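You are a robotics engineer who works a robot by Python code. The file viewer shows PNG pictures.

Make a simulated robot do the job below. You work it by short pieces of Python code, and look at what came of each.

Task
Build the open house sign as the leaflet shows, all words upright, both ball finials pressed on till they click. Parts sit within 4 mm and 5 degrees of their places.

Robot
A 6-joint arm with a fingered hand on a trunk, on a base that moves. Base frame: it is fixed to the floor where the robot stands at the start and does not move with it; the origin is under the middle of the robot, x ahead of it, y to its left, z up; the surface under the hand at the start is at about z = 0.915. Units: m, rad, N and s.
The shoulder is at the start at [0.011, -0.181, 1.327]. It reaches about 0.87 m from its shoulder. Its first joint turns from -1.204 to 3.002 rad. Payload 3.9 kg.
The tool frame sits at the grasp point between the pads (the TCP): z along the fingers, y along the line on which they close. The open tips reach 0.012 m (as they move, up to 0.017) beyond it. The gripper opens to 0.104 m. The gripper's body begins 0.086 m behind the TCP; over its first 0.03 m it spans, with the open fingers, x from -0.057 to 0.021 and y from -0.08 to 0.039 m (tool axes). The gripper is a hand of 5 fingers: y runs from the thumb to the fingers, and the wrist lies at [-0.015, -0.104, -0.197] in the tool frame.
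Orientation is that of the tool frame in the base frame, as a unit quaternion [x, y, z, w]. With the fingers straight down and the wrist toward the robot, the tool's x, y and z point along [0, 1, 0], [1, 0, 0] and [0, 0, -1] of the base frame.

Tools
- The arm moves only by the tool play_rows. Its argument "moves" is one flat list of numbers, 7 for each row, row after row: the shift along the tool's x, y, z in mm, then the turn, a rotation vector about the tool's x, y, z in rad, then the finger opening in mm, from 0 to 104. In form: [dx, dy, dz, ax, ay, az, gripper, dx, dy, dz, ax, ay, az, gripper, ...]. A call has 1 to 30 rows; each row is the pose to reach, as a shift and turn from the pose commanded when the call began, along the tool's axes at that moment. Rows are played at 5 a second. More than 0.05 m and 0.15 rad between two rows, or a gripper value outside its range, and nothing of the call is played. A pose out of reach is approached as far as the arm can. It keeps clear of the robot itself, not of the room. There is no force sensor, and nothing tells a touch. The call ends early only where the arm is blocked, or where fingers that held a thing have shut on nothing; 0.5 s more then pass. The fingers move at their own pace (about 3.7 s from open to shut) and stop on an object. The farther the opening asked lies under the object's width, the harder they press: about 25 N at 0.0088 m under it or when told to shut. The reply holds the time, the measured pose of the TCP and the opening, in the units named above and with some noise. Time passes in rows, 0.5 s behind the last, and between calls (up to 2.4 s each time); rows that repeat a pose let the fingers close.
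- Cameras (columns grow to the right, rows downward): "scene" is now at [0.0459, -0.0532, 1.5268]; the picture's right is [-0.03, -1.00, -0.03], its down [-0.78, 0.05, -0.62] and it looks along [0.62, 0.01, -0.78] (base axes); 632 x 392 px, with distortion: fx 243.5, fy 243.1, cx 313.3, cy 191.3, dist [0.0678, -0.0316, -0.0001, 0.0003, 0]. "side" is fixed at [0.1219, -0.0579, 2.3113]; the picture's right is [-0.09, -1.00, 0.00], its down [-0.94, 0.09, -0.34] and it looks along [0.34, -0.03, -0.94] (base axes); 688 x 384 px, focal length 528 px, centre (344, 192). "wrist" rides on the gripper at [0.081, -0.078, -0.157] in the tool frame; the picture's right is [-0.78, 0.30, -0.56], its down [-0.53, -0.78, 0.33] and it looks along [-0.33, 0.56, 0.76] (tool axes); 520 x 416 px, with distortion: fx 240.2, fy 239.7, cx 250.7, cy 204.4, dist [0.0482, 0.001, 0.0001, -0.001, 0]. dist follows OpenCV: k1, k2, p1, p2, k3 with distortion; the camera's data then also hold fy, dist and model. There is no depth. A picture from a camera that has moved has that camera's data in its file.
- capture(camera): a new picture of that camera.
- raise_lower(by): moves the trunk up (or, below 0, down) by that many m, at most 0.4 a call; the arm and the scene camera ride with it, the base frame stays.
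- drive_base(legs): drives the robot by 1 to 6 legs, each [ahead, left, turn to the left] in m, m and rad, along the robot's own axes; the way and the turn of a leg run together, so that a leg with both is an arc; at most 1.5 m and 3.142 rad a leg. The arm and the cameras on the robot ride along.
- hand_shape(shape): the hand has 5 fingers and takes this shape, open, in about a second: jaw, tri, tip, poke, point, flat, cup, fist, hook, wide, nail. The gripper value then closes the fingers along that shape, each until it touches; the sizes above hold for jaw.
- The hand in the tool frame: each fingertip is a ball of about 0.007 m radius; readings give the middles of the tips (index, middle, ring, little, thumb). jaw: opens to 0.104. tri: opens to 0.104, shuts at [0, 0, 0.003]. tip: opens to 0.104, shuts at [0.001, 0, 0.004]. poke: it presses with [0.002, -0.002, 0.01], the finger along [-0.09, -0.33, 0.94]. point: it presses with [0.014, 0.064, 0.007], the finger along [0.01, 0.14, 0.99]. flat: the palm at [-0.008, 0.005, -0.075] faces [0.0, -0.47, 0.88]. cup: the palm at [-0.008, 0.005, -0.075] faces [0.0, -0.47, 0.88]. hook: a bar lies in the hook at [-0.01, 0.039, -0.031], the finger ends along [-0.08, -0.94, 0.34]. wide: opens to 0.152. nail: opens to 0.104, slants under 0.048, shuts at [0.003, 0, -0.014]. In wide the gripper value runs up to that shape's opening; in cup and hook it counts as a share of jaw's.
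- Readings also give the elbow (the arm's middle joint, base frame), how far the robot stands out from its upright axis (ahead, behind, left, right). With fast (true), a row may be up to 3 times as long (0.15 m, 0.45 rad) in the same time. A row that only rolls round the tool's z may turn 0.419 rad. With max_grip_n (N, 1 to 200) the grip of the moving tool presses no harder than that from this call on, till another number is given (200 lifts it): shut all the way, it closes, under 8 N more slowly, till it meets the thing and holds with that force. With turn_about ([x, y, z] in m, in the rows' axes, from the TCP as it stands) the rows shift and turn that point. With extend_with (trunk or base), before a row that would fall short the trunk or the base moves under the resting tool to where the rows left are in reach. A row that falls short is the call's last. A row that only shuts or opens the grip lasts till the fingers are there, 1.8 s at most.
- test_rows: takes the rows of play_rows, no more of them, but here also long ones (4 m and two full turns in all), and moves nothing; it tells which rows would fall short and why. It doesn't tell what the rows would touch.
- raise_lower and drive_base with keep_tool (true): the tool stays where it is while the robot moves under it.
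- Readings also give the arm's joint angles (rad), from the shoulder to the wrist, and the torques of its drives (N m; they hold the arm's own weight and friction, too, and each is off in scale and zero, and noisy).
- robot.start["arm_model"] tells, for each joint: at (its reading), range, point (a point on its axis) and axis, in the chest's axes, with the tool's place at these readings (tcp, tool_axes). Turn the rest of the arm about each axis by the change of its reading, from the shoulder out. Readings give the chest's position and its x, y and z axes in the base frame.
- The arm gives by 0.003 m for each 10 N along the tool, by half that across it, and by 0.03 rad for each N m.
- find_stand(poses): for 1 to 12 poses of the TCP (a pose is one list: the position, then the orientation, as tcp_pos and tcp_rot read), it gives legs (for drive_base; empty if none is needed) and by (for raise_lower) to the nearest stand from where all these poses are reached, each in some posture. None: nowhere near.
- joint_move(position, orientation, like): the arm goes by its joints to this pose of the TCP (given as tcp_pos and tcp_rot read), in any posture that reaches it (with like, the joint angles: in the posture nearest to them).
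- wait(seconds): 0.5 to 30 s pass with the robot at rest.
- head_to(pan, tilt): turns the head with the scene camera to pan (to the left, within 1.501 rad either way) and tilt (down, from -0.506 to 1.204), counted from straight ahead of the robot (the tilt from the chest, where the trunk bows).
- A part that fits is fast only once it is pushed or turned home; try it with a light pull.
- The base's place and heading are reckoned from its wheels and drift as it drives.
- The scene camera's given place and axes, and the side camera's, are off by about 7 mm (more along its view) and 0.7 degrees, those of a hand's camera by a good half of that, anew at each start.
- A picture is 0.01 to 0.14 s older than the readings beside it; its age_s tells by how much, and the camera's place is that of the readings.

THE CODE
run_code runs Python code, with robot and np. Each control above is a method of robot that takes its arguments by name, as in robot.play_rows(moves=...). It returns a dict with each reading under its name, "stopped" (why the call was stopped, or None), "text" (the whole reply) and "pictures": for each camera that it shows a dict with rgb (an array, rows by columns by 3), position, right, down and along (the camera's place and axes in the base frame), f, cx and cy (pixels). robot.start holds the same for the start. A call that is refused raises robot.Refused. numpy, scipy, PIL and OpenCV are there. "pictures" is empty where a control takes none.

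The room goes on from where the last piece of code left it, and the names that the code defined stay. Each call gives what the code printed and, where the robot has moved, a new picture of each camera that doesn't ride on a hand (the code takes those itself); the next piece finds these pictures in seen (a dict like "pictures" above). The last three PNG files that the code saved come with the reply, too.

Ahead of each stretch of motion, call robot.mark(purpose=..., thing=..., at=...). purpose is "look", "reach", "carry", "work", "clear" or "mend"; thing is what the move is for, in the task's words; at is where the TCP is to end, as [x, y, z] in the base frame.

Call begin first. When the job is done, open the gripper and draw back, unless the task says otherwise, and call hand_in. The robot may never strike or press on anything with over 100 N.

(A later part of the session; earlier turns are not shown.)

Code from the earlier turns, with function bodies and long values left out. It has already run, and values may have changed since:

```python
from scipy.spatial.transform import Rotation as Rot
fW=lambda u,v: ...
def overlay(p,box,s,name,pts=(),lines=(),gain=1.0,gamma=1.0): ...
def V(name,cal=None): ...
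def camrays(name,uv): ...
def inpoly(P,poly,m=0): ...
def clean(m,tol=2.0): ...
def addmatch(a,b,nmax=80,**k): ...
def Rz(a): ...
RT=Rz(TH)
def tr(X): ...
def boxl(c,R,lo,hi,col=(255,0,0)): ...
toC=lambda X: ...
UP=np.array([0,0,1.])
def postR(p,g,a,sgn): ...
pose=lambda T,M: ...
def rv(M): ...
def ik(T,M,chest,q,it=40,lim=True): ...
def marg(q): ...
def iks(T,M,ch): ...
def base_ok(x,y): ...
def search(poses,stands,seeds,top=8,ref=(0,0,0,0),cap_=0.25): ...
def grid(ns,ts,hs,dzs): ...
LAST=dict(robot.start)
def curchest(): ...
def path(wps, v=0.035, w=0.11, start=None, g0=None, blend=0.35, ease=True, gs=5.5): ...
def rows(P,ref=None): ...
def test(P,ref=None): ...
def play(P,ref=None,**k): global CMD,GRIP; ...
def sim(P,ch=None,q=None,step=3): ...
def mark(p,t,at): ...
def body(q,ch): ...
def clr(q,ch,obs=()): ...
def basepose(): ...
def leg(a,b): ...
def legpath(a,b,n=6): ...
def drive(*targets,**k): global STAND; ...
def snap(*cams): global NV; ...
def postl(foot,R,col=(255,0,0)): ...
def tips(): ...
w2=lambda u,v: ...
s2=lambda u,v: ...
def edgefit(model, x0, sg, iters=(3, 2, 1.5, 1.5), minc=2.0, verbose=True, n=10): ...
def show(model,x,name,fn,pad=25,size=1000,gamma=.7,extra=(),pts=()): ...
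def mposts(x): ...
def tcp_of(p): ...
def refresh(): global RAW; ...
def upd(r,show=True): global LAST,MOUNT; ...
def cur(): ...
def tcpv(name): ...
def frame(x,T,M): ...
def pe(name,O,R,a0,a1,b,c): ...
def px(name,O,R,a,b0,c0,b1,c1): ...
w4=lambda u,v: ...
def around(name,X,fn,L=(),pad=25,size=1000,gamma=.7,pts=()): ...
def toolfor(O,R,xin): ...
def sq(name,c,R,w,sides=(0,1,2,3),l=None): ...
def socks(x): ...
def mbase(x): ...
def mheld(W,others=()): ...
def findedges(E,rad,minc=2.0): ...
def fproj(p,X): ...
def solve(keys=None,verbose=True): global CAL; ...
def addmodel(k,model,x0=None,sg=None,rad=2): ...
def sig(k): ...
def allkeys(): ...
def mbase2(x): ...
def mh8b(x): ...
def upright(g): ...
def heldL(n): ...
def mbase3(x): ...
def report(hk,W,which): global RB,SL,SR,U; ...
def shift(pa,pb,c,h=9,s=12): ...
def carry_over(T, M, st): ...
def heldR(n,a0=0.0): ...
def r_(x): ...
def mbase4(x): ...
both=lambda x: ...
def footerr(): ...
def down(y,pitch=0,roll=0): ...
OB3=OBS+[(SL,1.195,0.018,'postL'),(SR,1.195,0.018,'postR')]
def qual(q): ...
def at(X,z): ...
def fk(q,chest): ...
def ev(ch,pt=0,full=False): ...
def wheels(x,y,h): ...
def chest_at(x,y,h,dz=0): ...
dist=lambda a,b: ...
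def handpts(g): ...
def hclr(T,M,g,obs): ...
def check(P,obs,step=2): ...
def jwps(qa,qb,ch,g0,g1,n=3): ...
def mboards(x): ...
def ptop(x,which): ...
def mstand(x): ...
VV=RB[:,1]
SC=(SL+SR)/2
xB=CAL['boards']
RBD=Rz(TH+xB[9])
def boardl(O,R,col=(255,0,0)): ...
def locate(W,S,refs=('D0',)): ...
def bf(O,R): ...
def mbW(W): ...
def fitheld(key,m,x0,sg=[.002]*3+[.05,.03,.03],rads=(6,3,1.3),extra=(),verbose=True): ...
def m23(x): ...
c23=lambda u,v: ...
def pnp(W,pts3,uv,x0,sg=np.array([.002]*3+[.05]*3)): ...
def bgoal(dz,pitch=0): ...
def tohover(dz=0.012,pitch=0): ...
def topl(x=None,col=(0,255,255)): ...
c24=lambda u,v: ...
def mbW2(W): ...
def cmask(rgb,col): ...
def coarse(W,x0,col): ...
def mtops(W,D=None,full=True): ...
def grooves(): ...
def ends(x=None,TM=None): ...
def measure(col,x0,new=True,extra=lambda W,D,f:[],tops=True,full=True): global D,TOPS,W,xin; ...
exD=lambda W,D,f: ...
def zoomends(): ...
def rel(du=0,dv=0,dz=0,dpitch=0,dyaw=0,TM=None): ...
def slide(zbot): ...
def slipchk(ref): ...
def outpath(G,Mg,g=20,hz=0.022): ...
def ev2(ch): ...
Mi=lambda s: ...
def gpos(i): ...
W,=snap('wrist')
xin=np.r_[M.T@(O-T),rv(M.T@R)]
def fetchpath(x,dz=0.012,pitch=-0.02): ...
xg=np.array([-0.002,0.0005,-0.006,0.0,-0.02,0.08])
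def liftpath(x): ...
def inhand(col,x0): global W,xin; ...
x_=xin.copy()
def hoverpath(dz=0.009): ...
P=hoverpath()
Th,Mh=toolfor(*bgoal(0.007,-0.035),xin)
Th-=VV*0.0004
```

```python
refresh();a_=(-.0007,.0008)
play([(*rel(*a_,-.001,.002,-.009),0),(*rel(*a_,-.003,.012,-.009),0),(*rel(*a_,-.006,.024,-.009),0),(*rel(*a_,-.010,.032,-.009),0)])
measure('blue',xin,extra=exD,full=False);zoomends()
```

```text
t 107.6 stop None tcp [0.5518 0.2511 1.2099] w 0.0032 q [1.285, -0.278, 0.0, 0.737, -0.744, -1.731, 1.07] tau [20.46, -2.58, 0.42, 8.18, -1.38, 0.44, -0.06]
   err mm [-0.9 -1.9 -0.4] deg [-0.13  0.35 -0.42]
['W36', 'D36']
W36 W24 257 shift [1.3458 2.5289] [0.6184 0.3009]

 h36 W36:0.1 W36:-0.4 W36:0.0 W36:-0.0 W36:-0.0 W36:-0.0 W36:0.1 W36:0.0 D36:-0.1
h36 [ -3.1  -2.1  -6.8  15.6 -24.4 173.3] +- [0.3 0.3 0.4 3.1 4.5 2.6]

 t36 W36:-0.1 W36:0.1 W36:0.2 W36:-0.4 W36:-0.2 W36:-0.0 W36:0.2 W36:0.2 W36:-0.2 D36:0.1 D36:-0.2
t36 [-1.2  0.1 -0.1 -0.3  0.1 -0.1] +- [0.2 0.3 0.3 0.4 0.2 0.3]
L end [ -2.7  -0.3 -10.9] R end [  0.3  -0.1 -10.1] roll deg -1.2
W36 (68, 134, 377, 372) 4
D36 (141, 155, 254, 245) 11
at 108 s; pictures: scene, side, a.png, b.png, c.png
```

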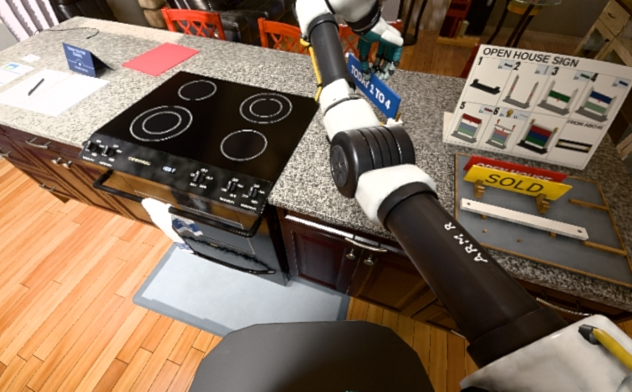

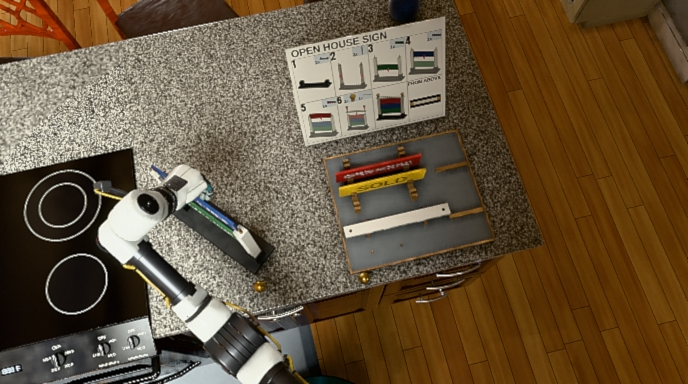

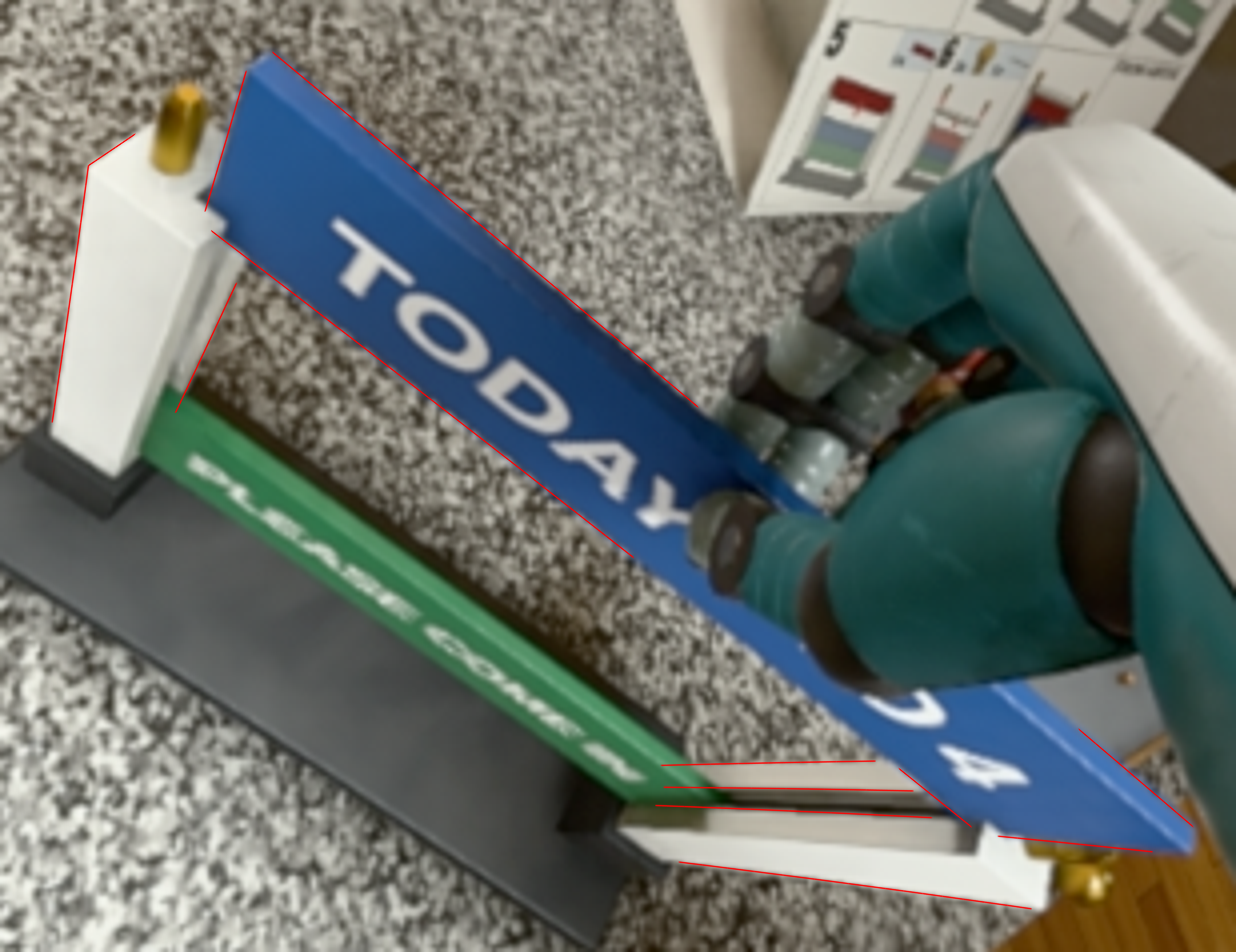

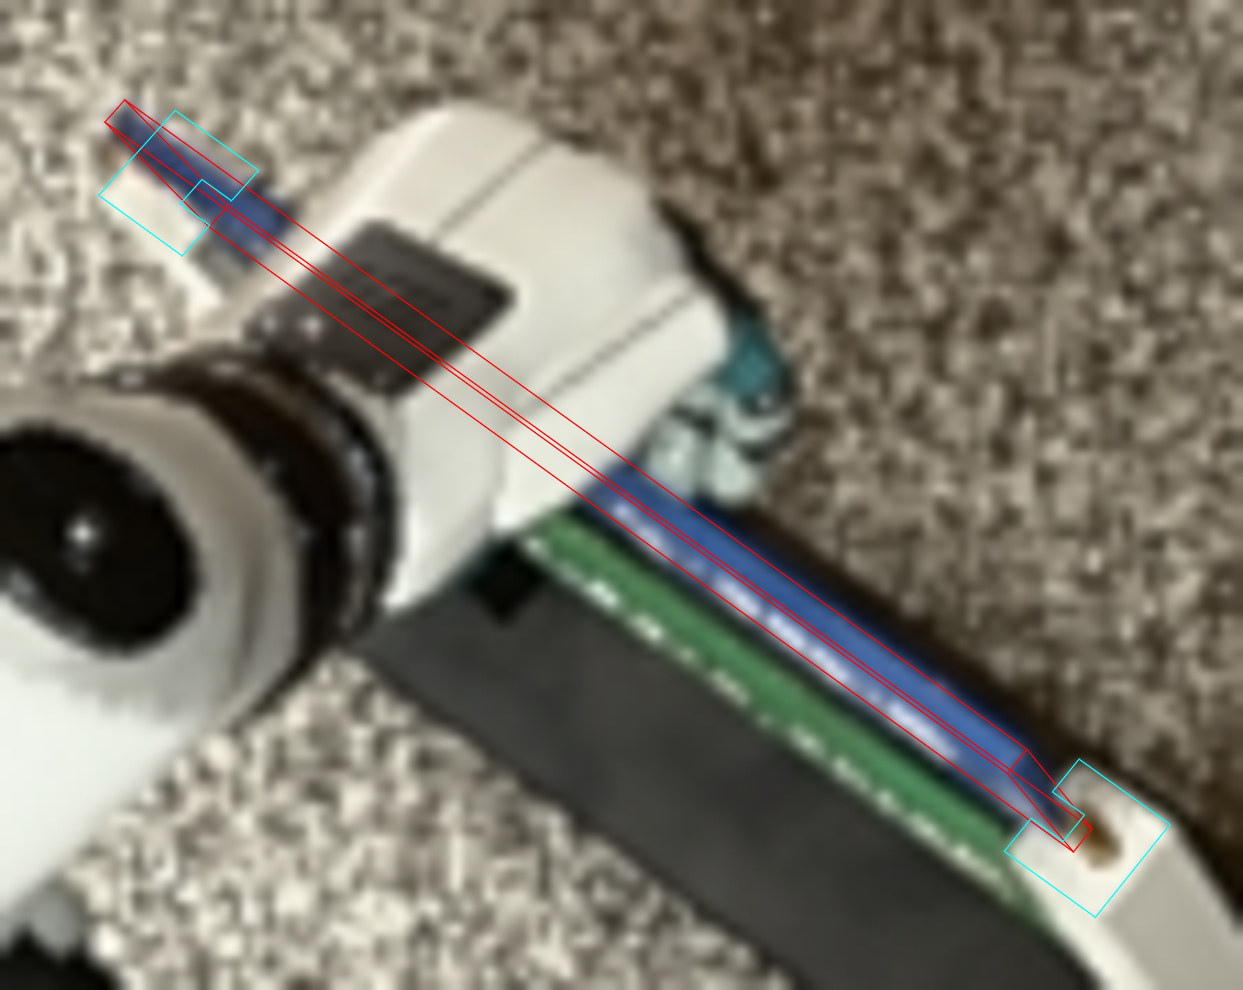

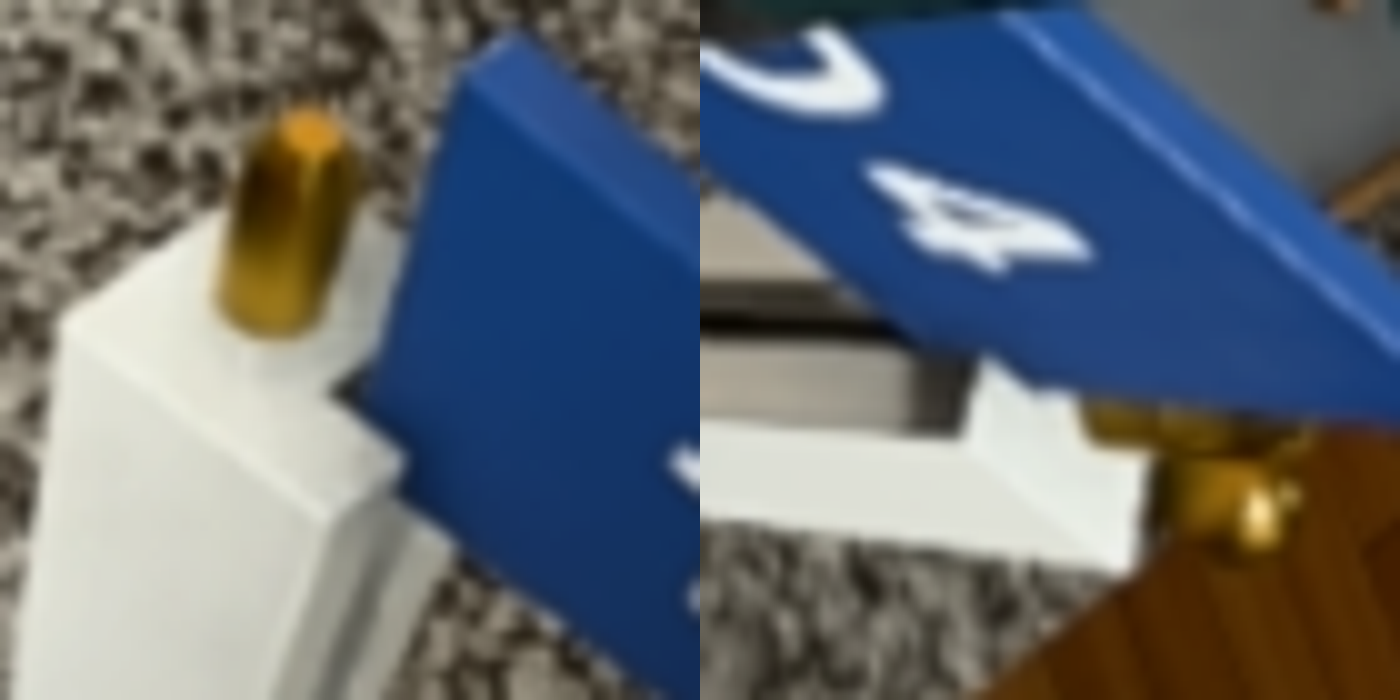

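```python
refresh();T1,M1=slide(1.14);T3,M3=slide(1.037)
play(path([(T1,M1,0,0.012),(T3+UP*.015,M3,0,0.02),(T3,M3,0,0.008)]));print(slipchk(W))
W,=snap('wrist');overlay(V(W),(0,60,420,400),3,'a.png',[],boardl(at(SC,1.098),down(-VV)),gamma=.8)
def outpath(G,Mg,g=20,hz=0.028):
    T,M=cur();rr=rv(M.T@Mg);Mi=lambda s:M@Rot.from_rotvec(rr*s).as_matrix();z=max(1.175,T[2]+0.04)
    return [(T,M,9),(T,M,15)]+path([(T+UP*0.025,M,20,0.018),(at(T,z),M,20),(np.array([0.61,0.09,1.175]),Mi(.55),(20+g)/2),(G+UP*0.07,Mg,g),(G+UP*hz,Mg,g,0.02)],v=0.043,g0=15)
G=gpos(1)-RT[:,1]*0.001;MK=Rz(0.09)@down(RBD[:,0]);P=outpath(G,MK);check(P+[(G,MK,20)],OB3,3)
```

```text
t 109.7 stop None tcp [0.555  0.2512 1.0935] w 0.0032 q [1.075, -0.269, 0.0, 0.759, -0.754, -1.569, 1.166] tau [17.76, -1.5, 0.03, 6.69, -0.86, 0.03, -0.1]
   err mm [ 1.5 -0.4  3.2] deg [ 0.03 -0.43  0.1 ]
[(array([-0.25,  0.25]), 1.0), (array([0., 0.]), 1.0)]
['W37']
0 [0.555 0.251 1.093] [ 1.08 -0.27  0.    0.75 -0.75 -1.56  1.17]  (0.038, 'palm-postR') (0.05, 'postR', 20)
3 [0.555 0.251 1.114] [ 1.11 -0.27  0.    0.76 -0.75 -1.6   1.15]  (0.04, 'palm-postR') (0.052, 'postR', 20)
6 [0.573 0.197 1.175] [ 1.12 -0.17  0.    0.99 -0.63 -1.68  0.83]  (0.053, 'palm-postR') (0.061, 'postR', 18)
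9 [0.613 0.076 1.167] [ 1.01  0.13  0.    1.25 -0.23 -1.67  0.43]  (0.074, 'fore-postR') (0.099, 'postR', 19)
12 [ 0.639 -0.038  1.118] [ 0.87  0.44  0.    1.3   0.15 -1.55  0.27]  (0.13, 'cam-postR') (0.127, 'postR', 22)
15 [ 0.665 -0.154  1.067] [ 0.82  0.68  0.    1.08  0.49 -1.32 -0.01]  (0.176, 'elbow-ball2') (0.225, 'postR', 22)
18 [ 0.673 -0.19   1.015] [ 0.83  0.7   0.    0.86  0.58 -1.15 -0.19]  (0.15, 'palm-counter') (0.256, 'ball2', 22)
20 [ 0.673 -0.19   0.982] [ 0.83  0.68  0.    0.77  0.58 -1.07 -0.22]  (0.117, 'palm-counter') (0.232, 'ball2', 22)
21 rows: every row is in reach
at 110 s; pictures: scene, side, a.png
```

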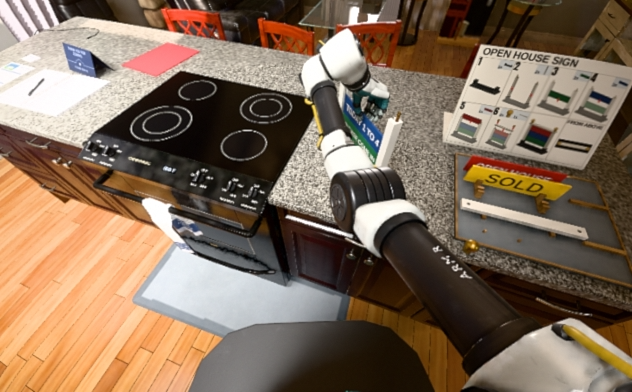

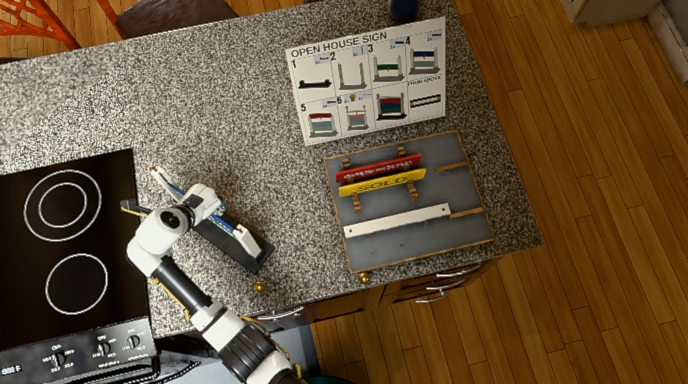

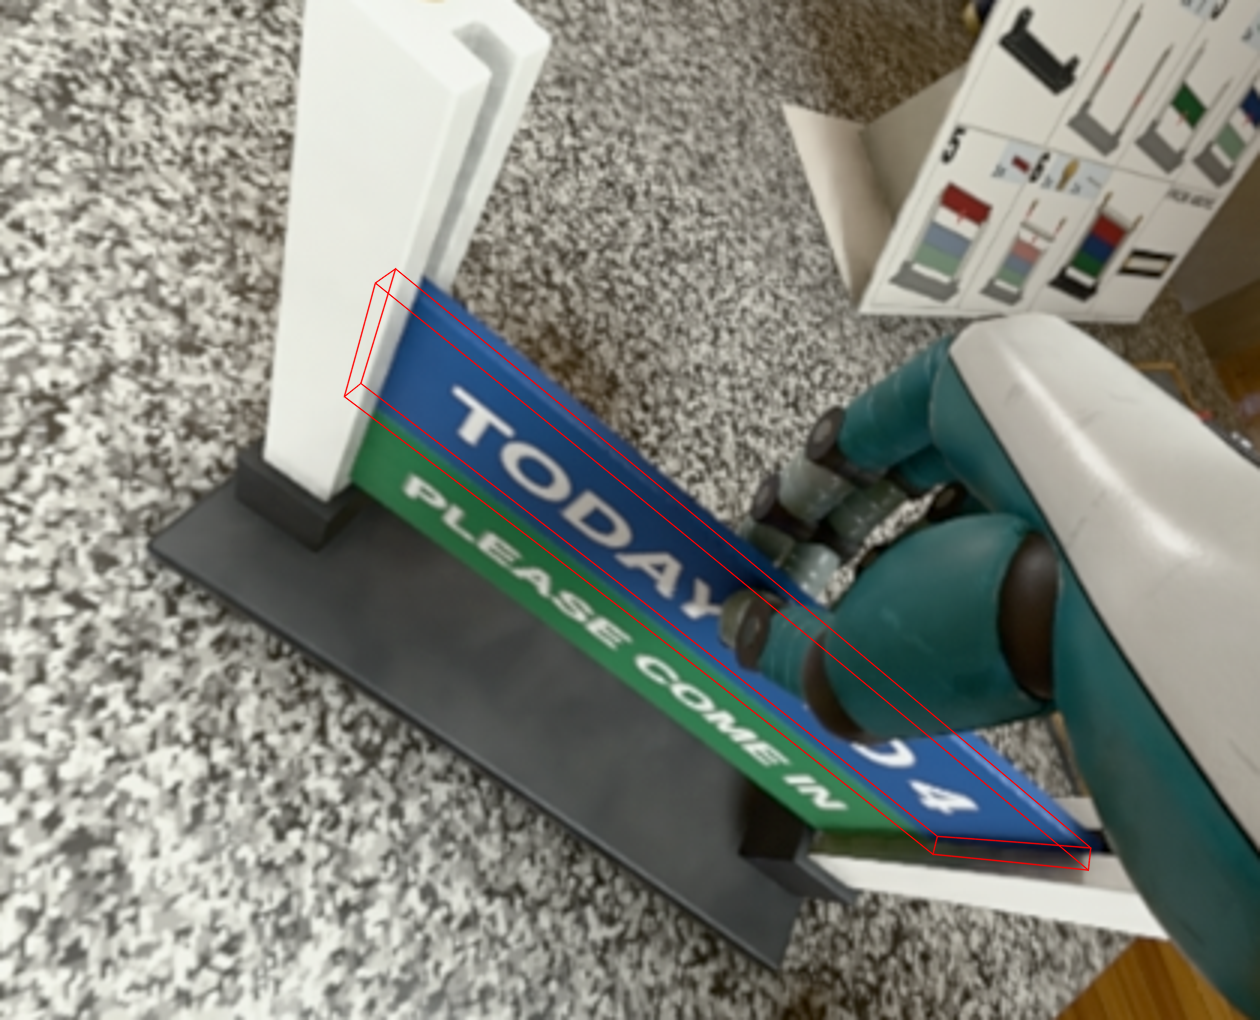

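```python
refresh();P=outpath(G,MK)
mark('reach','red board',G);play(P)
W,=snap('wrist');O=RT@[xB[1],xB[4],xB[6]];R=down(RBD[:,0])
overlay(V(W),(0,100,400,400),3,'a.png',[(tips(),(0,255,0))],boardl(O,R),gamma=.7);
```

```text
t 114.9 stop None tcp [ 0.6722 -0.1892  1.0048] w 0.0208 q [0.815, 0.696, 0.0, 0.869, 0.576, -1.148, -0.173] tau [15.04, 9.58, 0.9, 7.72, -0.67, 0.76, 0.01]
   err mm [-0.7  0.7 -4.9] deg [ 0.22  0.12 -0.14]
['W38']
at 115 s; pictures: scene, side, a.png
```

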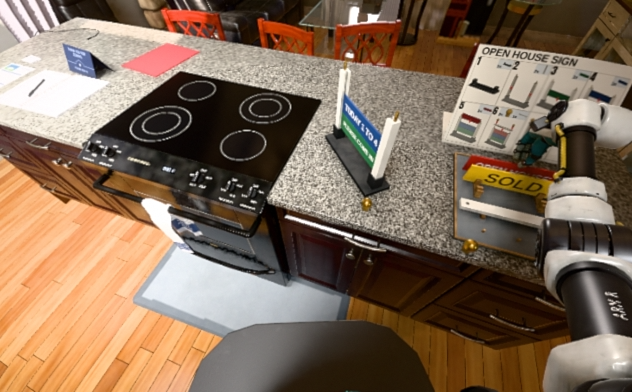

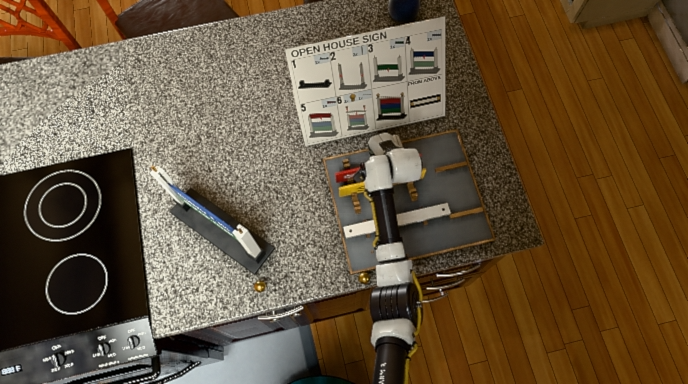

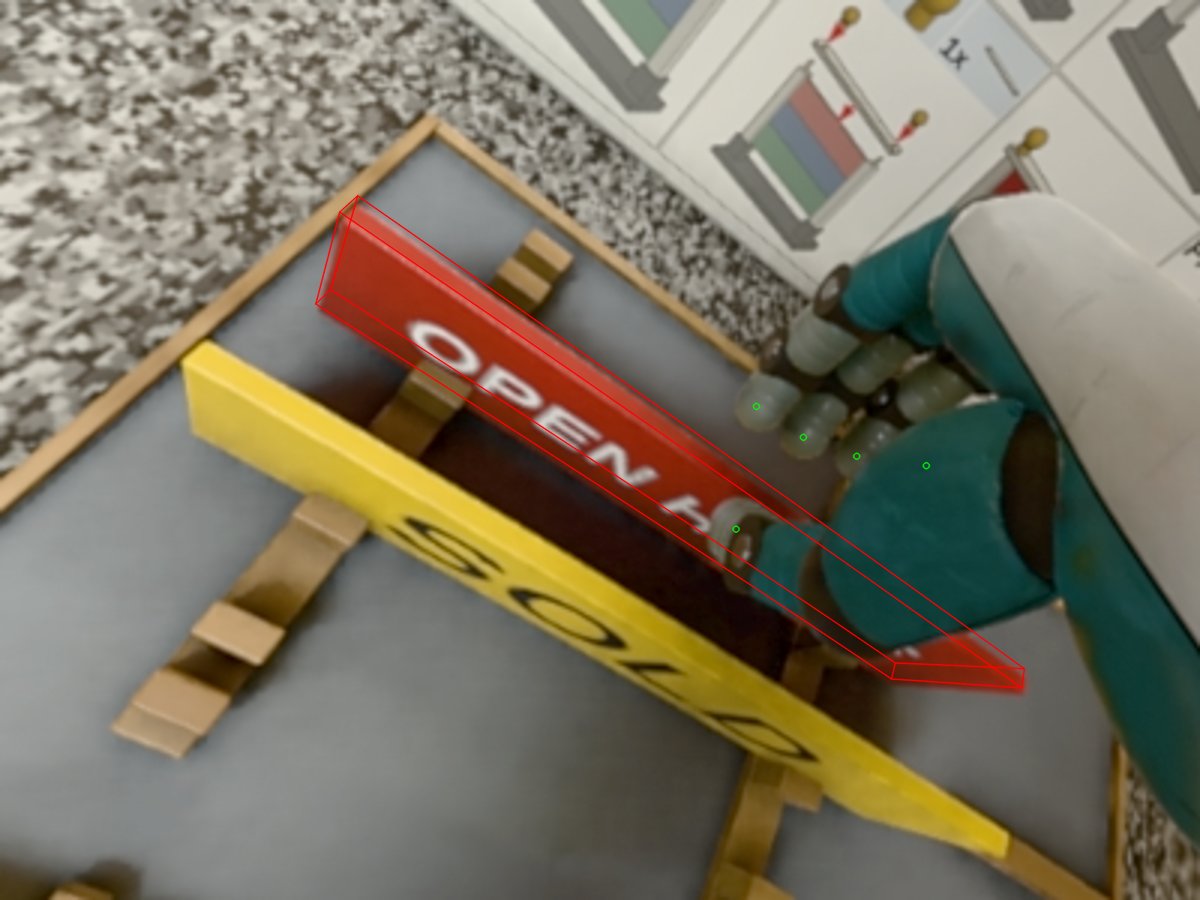

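```python
refresh()
r=play(path([(G,MK,19)],v=0.012)+[(G,MK,13),(G,MK,8),(G,MK,0),(G,MK,0)],max_grip_n=10);print(LAST['fingertips'])
T,M=cur();xin=np.r_[M.T@(O-T),rv(M.T@R)];print(xin)
ft=np.array(LAST['fingertips']);assert ft[0,1]-ft[4,1]>0.013 and abs(xin[2]+0.007)<0.003
mark('carry','red board',at(SC,1.155));xg[5]=0.14
P=liftpath(xg);test(P);play(P);print(LAST['fingertips'])
inhand('red',xin+[0,0,0,0,0,.05])
```

```text
t 117.9 stop None tcp [ 0.6742 -0.1863  0.9825] w 0.0063 q [0.826, 0.675, 0.0, 0.792, 0.569, -1.086, -0.216] tau [15.74, 8.75, 0.79, 8.14, -0.63, 0.74, 0.01]
   err mm [1.3 3.5 0.9] deg [-0.16 -0.    0.35]
[[0.006, 0.0091, 0.0042], [-0.0106, 0.0078, 0.0033], [-0.0276, 0.0061, 0.0002], [-0.0425, 0.0064, -0.0121], [0.0006, -0.0074, 0.0018]]
[-0.0047 -0.0016 -0.0061 -0.0004  0.0027  0.0961]
18 rows: every row is in reach

t 121.9 stop None tcp [0.6039 0.1906 1.2488] w 0.0056 q [1.405, -0.122, 0.0, 0.67, -0.578, -1.688, 0.895] tau [22.05, -1.0, 0.42, 7.37, -1.23, 0.75, -0.17]
   err mm [ 3.5 -4.4 -4.4] deg [-0.02  0.02 -0.09]
[[0.006, 0.0091, 0.0042], [-0.0106, 0.0078, 0.0033], [-0.0276, 0.0061, 0.0002], [-0.0432, 0.0054, -0.0127], [0.0006, -0.0074, 0.0018]]
['W39']

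 h39 W39:0.1 W39:-0.1 W39:-0.0 W39:0.1 W39:0.2 W39:-0.0 W39:-0.0
h39 [ -4.1   0.1  -6.9  36.    1.9 108.8] +- [0.3 0.3 0.4 3.5 5.1 2.3]
W39 (84, 122, 378, 359) 4
at 122 s; pictures: scene, side, a.png
```

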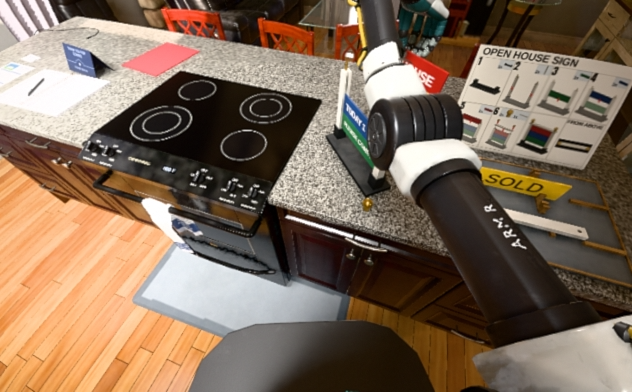

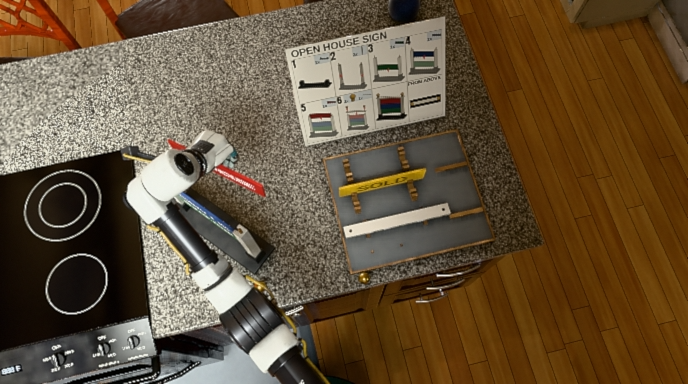

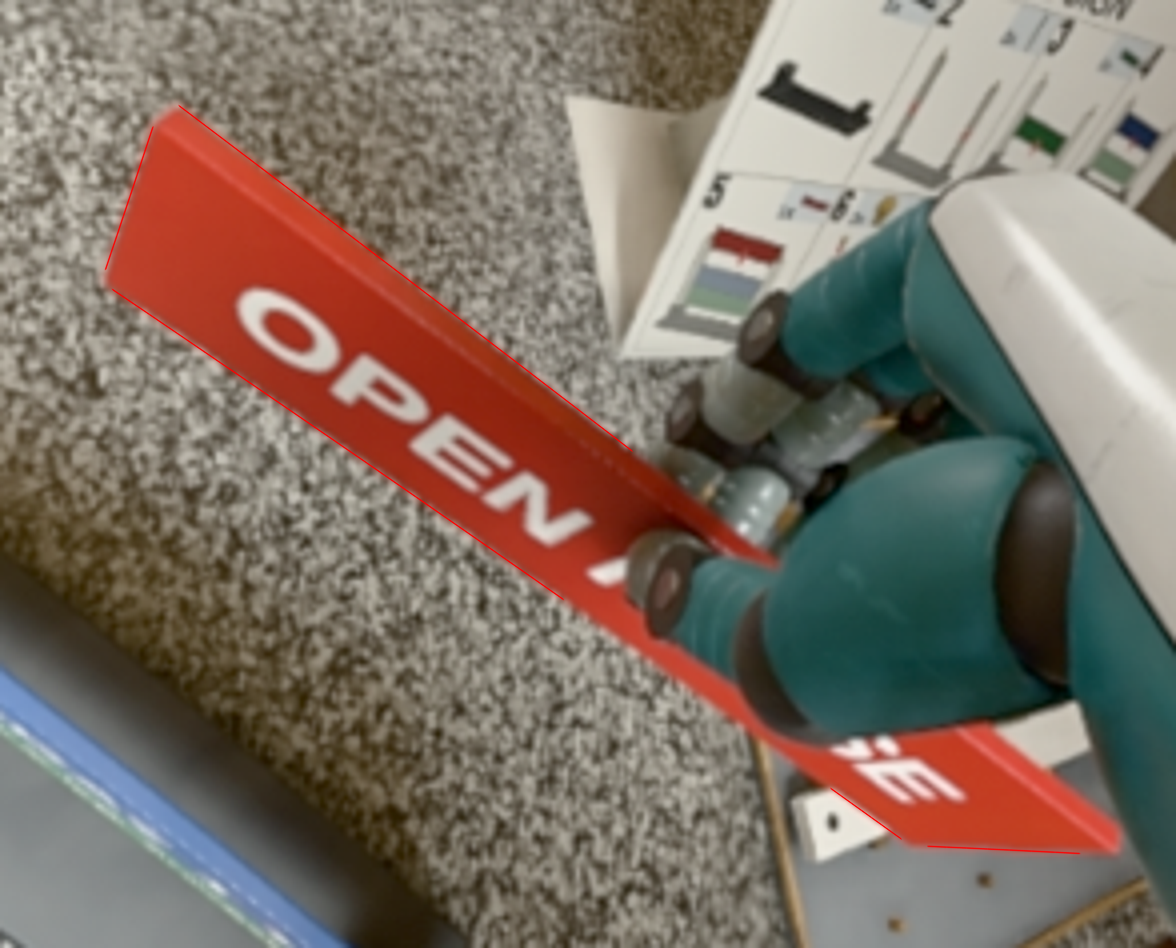

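```python
refresh();P=hoverpath();check(P+[(*toolfor(*bgoal(0.0,-0.035),xin),0),(*slide(1.1),0)],OB3,2)
if 'every row' in robot.test_rows(moves=rows(P))['text']: play(P)
```

```text
0 [0.601 0.195 1.249] [ 1.4  -0.13  0.    0.67 -0.59 -1.69  0.91]  (0.125, 'fore0-postR') (0.113, 'postR', 8)
2 [0.576 0.225 1.252] [ 1.43 -0.21  0.    0.6  -0.67 -1.74  1.03]  (0.129, 'palm-postR') (0.097, 'postR', 12)
4 [0.555 0.252 1.249] [ 1.46 -0.27  0.    0.5  -0.72 -1.76  1.15]  (0.13, 'palm-postR') (0.09, 'postR', 12)
6 [0.553 0.254 1.232] [ 1.42 -0.28  0.    0.53 -0.73 -1.76  1.16]  (0.117, 'palm-postR') (0.079, 'postR', 12)
8 [0.553 0.254 1.22 ] [ 1.4  -0.28  0.    0.52 -0.73 -1.75  1.17]  (0.109, 'palm-postR') (0.074, 'postR', 12)
9 [0.552 0.253 1.153] [ 1.21 -0.28  0.    0.68 -0.77 -1.68  1.19]  (0.059, 'palm-postR') (0.062, 'postR', 12)
10 rows: every row is in reach

t 124.2 stop None tcp [0.5501 0.257  1.2324] w 0.0062 q [1.431, -0.279, 0.0, 0.503, -0.726, -1.752, 1.169] tau [21.61, -1.16, 0.22, 7.49, -1.36, 0.45, -0.05]
   err mm [-2.7  3.2  3.3] deg [-0.07  0.01 -0.04]
at 124 s; pictures: scene, side
```

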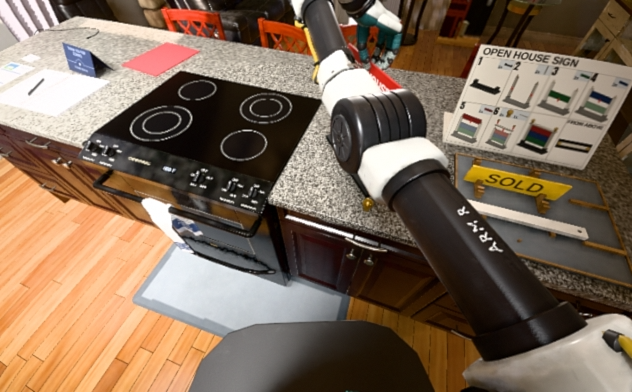

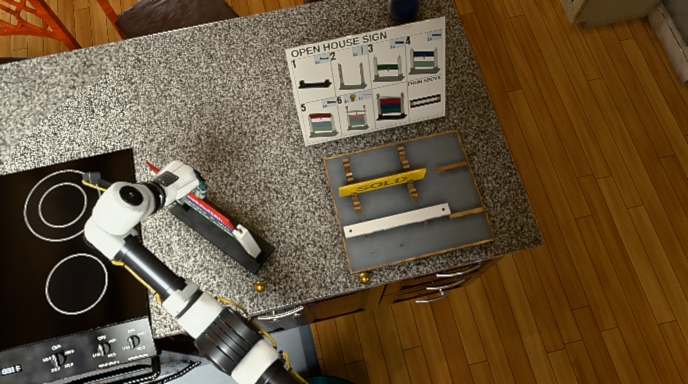

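```python
measure('red',xin,extra=exD,full=False);zoomends();print(LAST['fingertips'])
```

```text
['W40', 'D40']
W40 W24 264 shift [1.0355 1.353 ] [0.3179 0.2724]

 h40 W40:-0.1 W40:-0.3 W40:0.0 W40:0.1 W40:0.1 W40:-0.3 W40:-0.8 W40:0.1 D40:0.0
h40 [ -3.3  -0.4  -7.5  47.5  16.1 111.4] +- [0.3 0.3 0.4 3.  4.  2.3]

 t40 W40:0.1 W40:0.0 W40:0.2 W40:-0.6 W40:0.0 W40:-0.1 W40:-0.5 W40:0.0 W40:0.1 D40:0.1 D40:-0.2
t40 [-1.   0.1 -0.1 -0.1 -0.2 -0.1] +- [0.1 0.3 0.3 0.4 0.2 0.3]
L end [ 0.4  5.  11.4] R end [ 3.4  6.1 14.4] roll deg 0.7
W40 (59, 134, 374, 355) 4
D40 (136, 151, 254, 245) 11
[[0.006, 0.0091, 0.0042], [-0.0106, 0.0078, 0.0033], [-0.0281, 0.0052, 0.0003], [-0.0432, 0.0054, -0.0127], [0.0006, -0.0074, 0.0018]]
at 124 s; pictures: a.png, b.png, c.png
```

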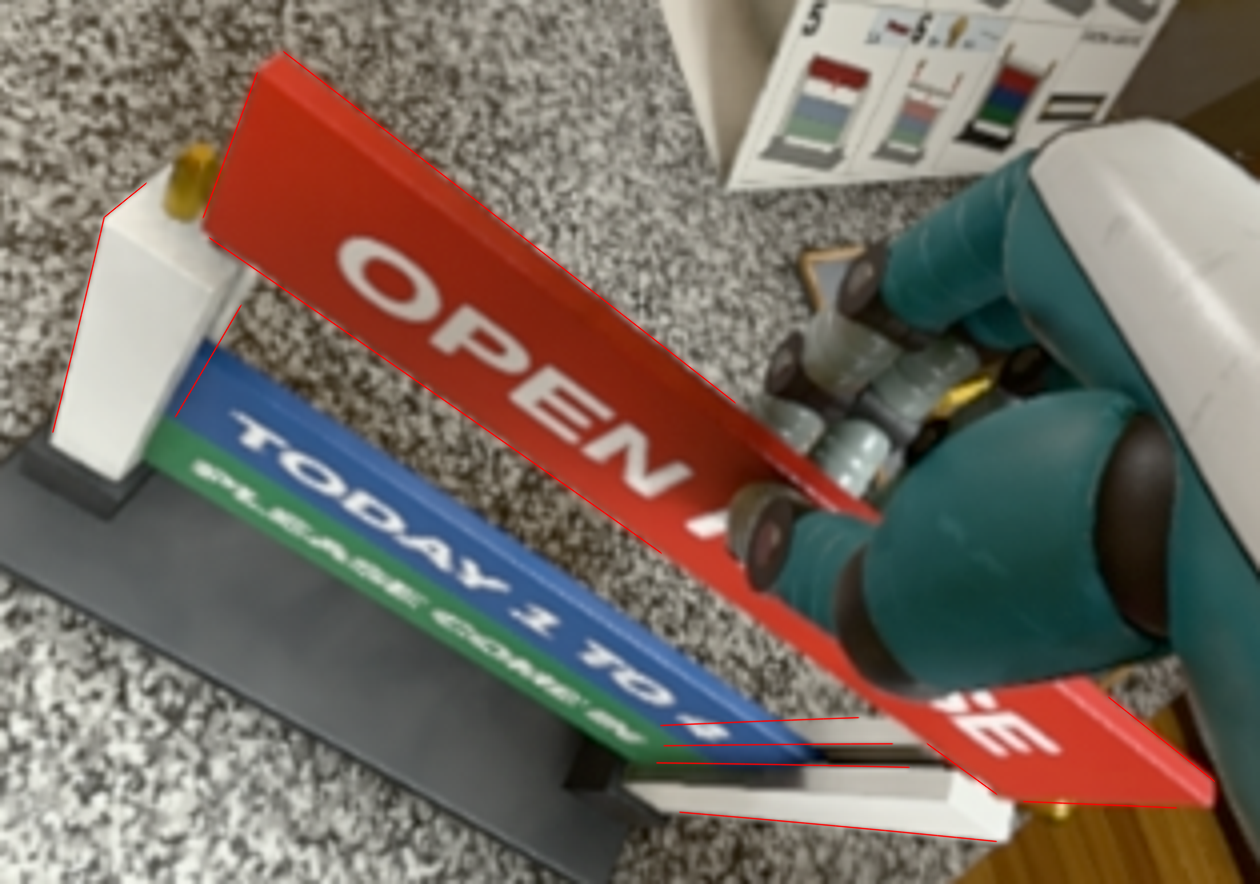

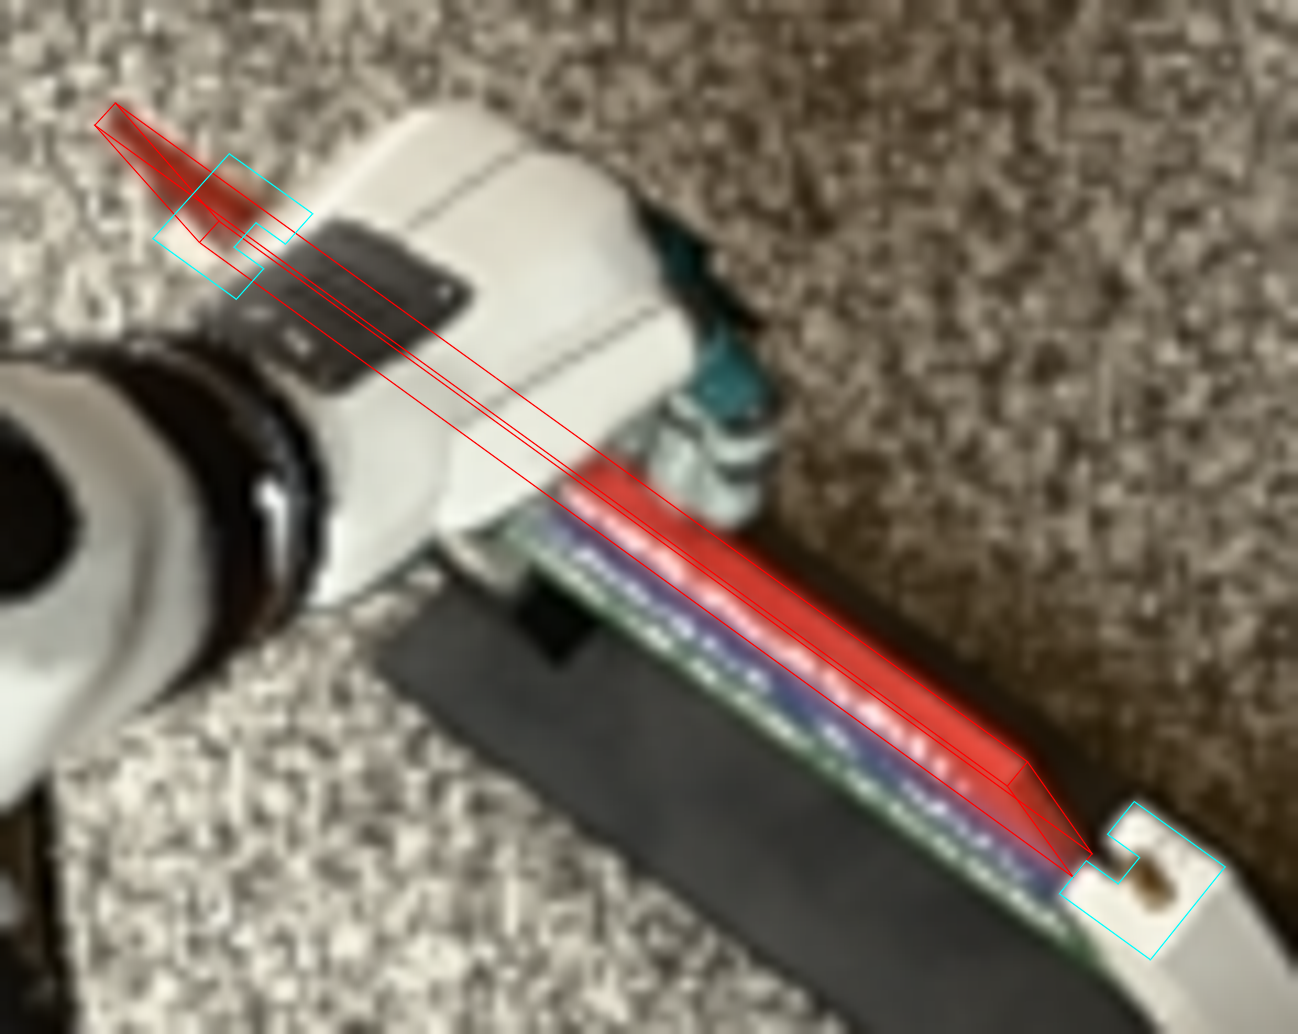

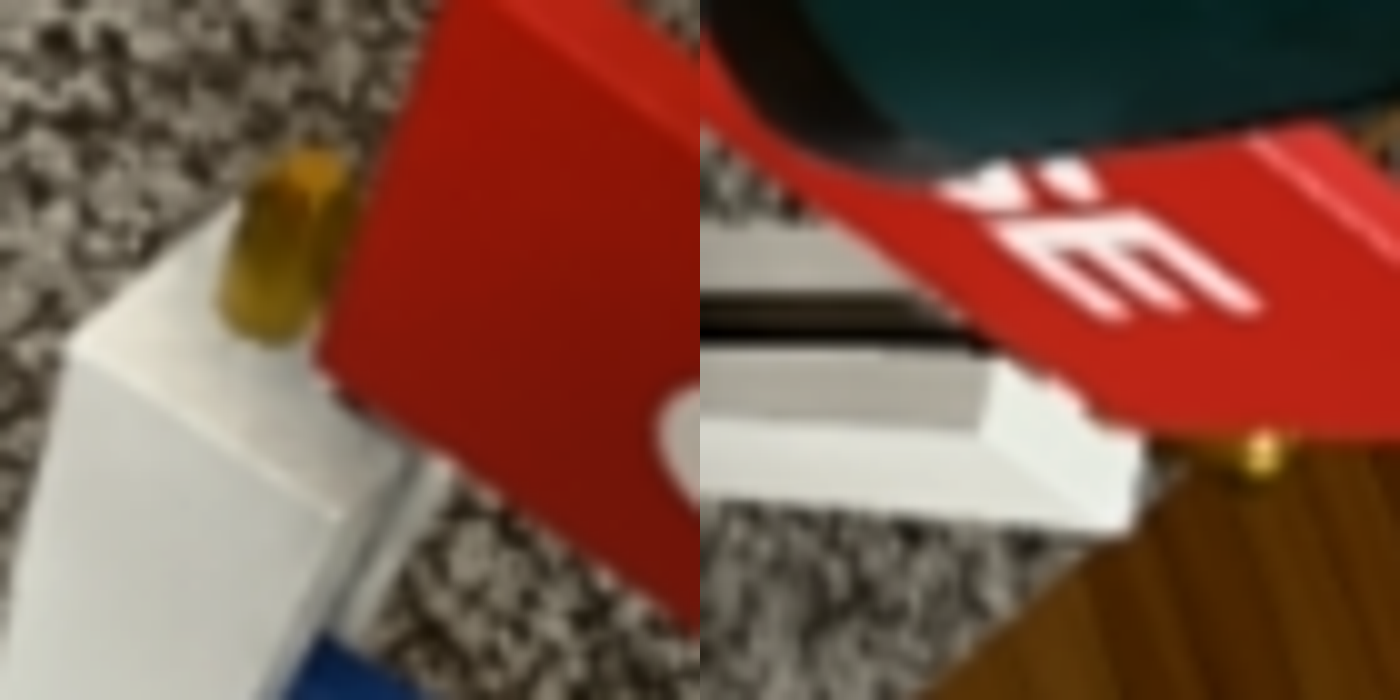

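```python
Th,Mh=toolfor(*bgoal(0.008,-0.028),xin);Th-=VV*0.0003
mark('work','red board',at(SC,1.155))
play([(Th+UP*.002,Mh,0),(Th,Mh,0)]);ends()
play([(Th-UP*.002,Mh,0),(Th-UP*.005,Mh,0),(Th-UP*.0085,Mh,0)])
measure('red',xin,extra=exD,full=False);zoomends()
```

```text
t 124.9 stop None tcp [0.5538 0.2506 1.2285] w 0.0064 q [1.415, -0.272, 0.0, 0.518, -0.74, -1.749, 1.145] tau [21.25, -0.9, 0.1, 7.37, -1.42, 0.41, -0.09]
   err mm [ 0.5 -2.1  1. ] deg [0.   0.01 0.2 ]
L end [-2.8 -1.6  5.6] R end [ 0.3 -2.5 12.4] roll deg 0.0
t 125.8 stop None tcp [0.5533 0.252  1.2181] w 0.0065 q [1.401, -0.276, 0.0, 0.51, -0.744, -1.744, 1.164] tau [21.84, -1.86, 0.46, 7.82, -1.42, 0.35, -0.11]
   err mm [-0.1 -0.7 -0.9] deg [ 0.02 -0.   -0.37]
['W41', 'D41']
W41 W24 253 shift [-1.2524  2.5606] [0.2128 0.3244]

 h41 W41:-0.1 W41:-0.1 W41:0.1 W41:0.2 W41:-0.3 W41:-0.1 W41:-0.0 W41:0.1 D41:-0.1
h41 [ -3.1  -1.2  -7.1  58.4  13.3 117. ] +- [0.3 0.3 0.4 3.2 4.2 2.5]

 t41 W41:0.0 W41:0.0 W41:0.3 W41:-0.6 W41:0.0 W41:-0.2 W41:-0.3 W41:0.2 W41:0.0 D41:0.1 D41:-0.2
t41 [-1.1  0.  -0.1  0.  -0.3 -0.1] +- [0.1 0.3 0.3 0.4 0.2 0.3]
L end [-2.2 -0.6 -5.6] R end [0.7 2.3 1.9] roll deg 0.6
W41 (51, 133, 373, 360) 4
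D41 (141, 153, 254, 245) 11
at 126 s; pictures: scene, side, a.png, b.png, c.png
```

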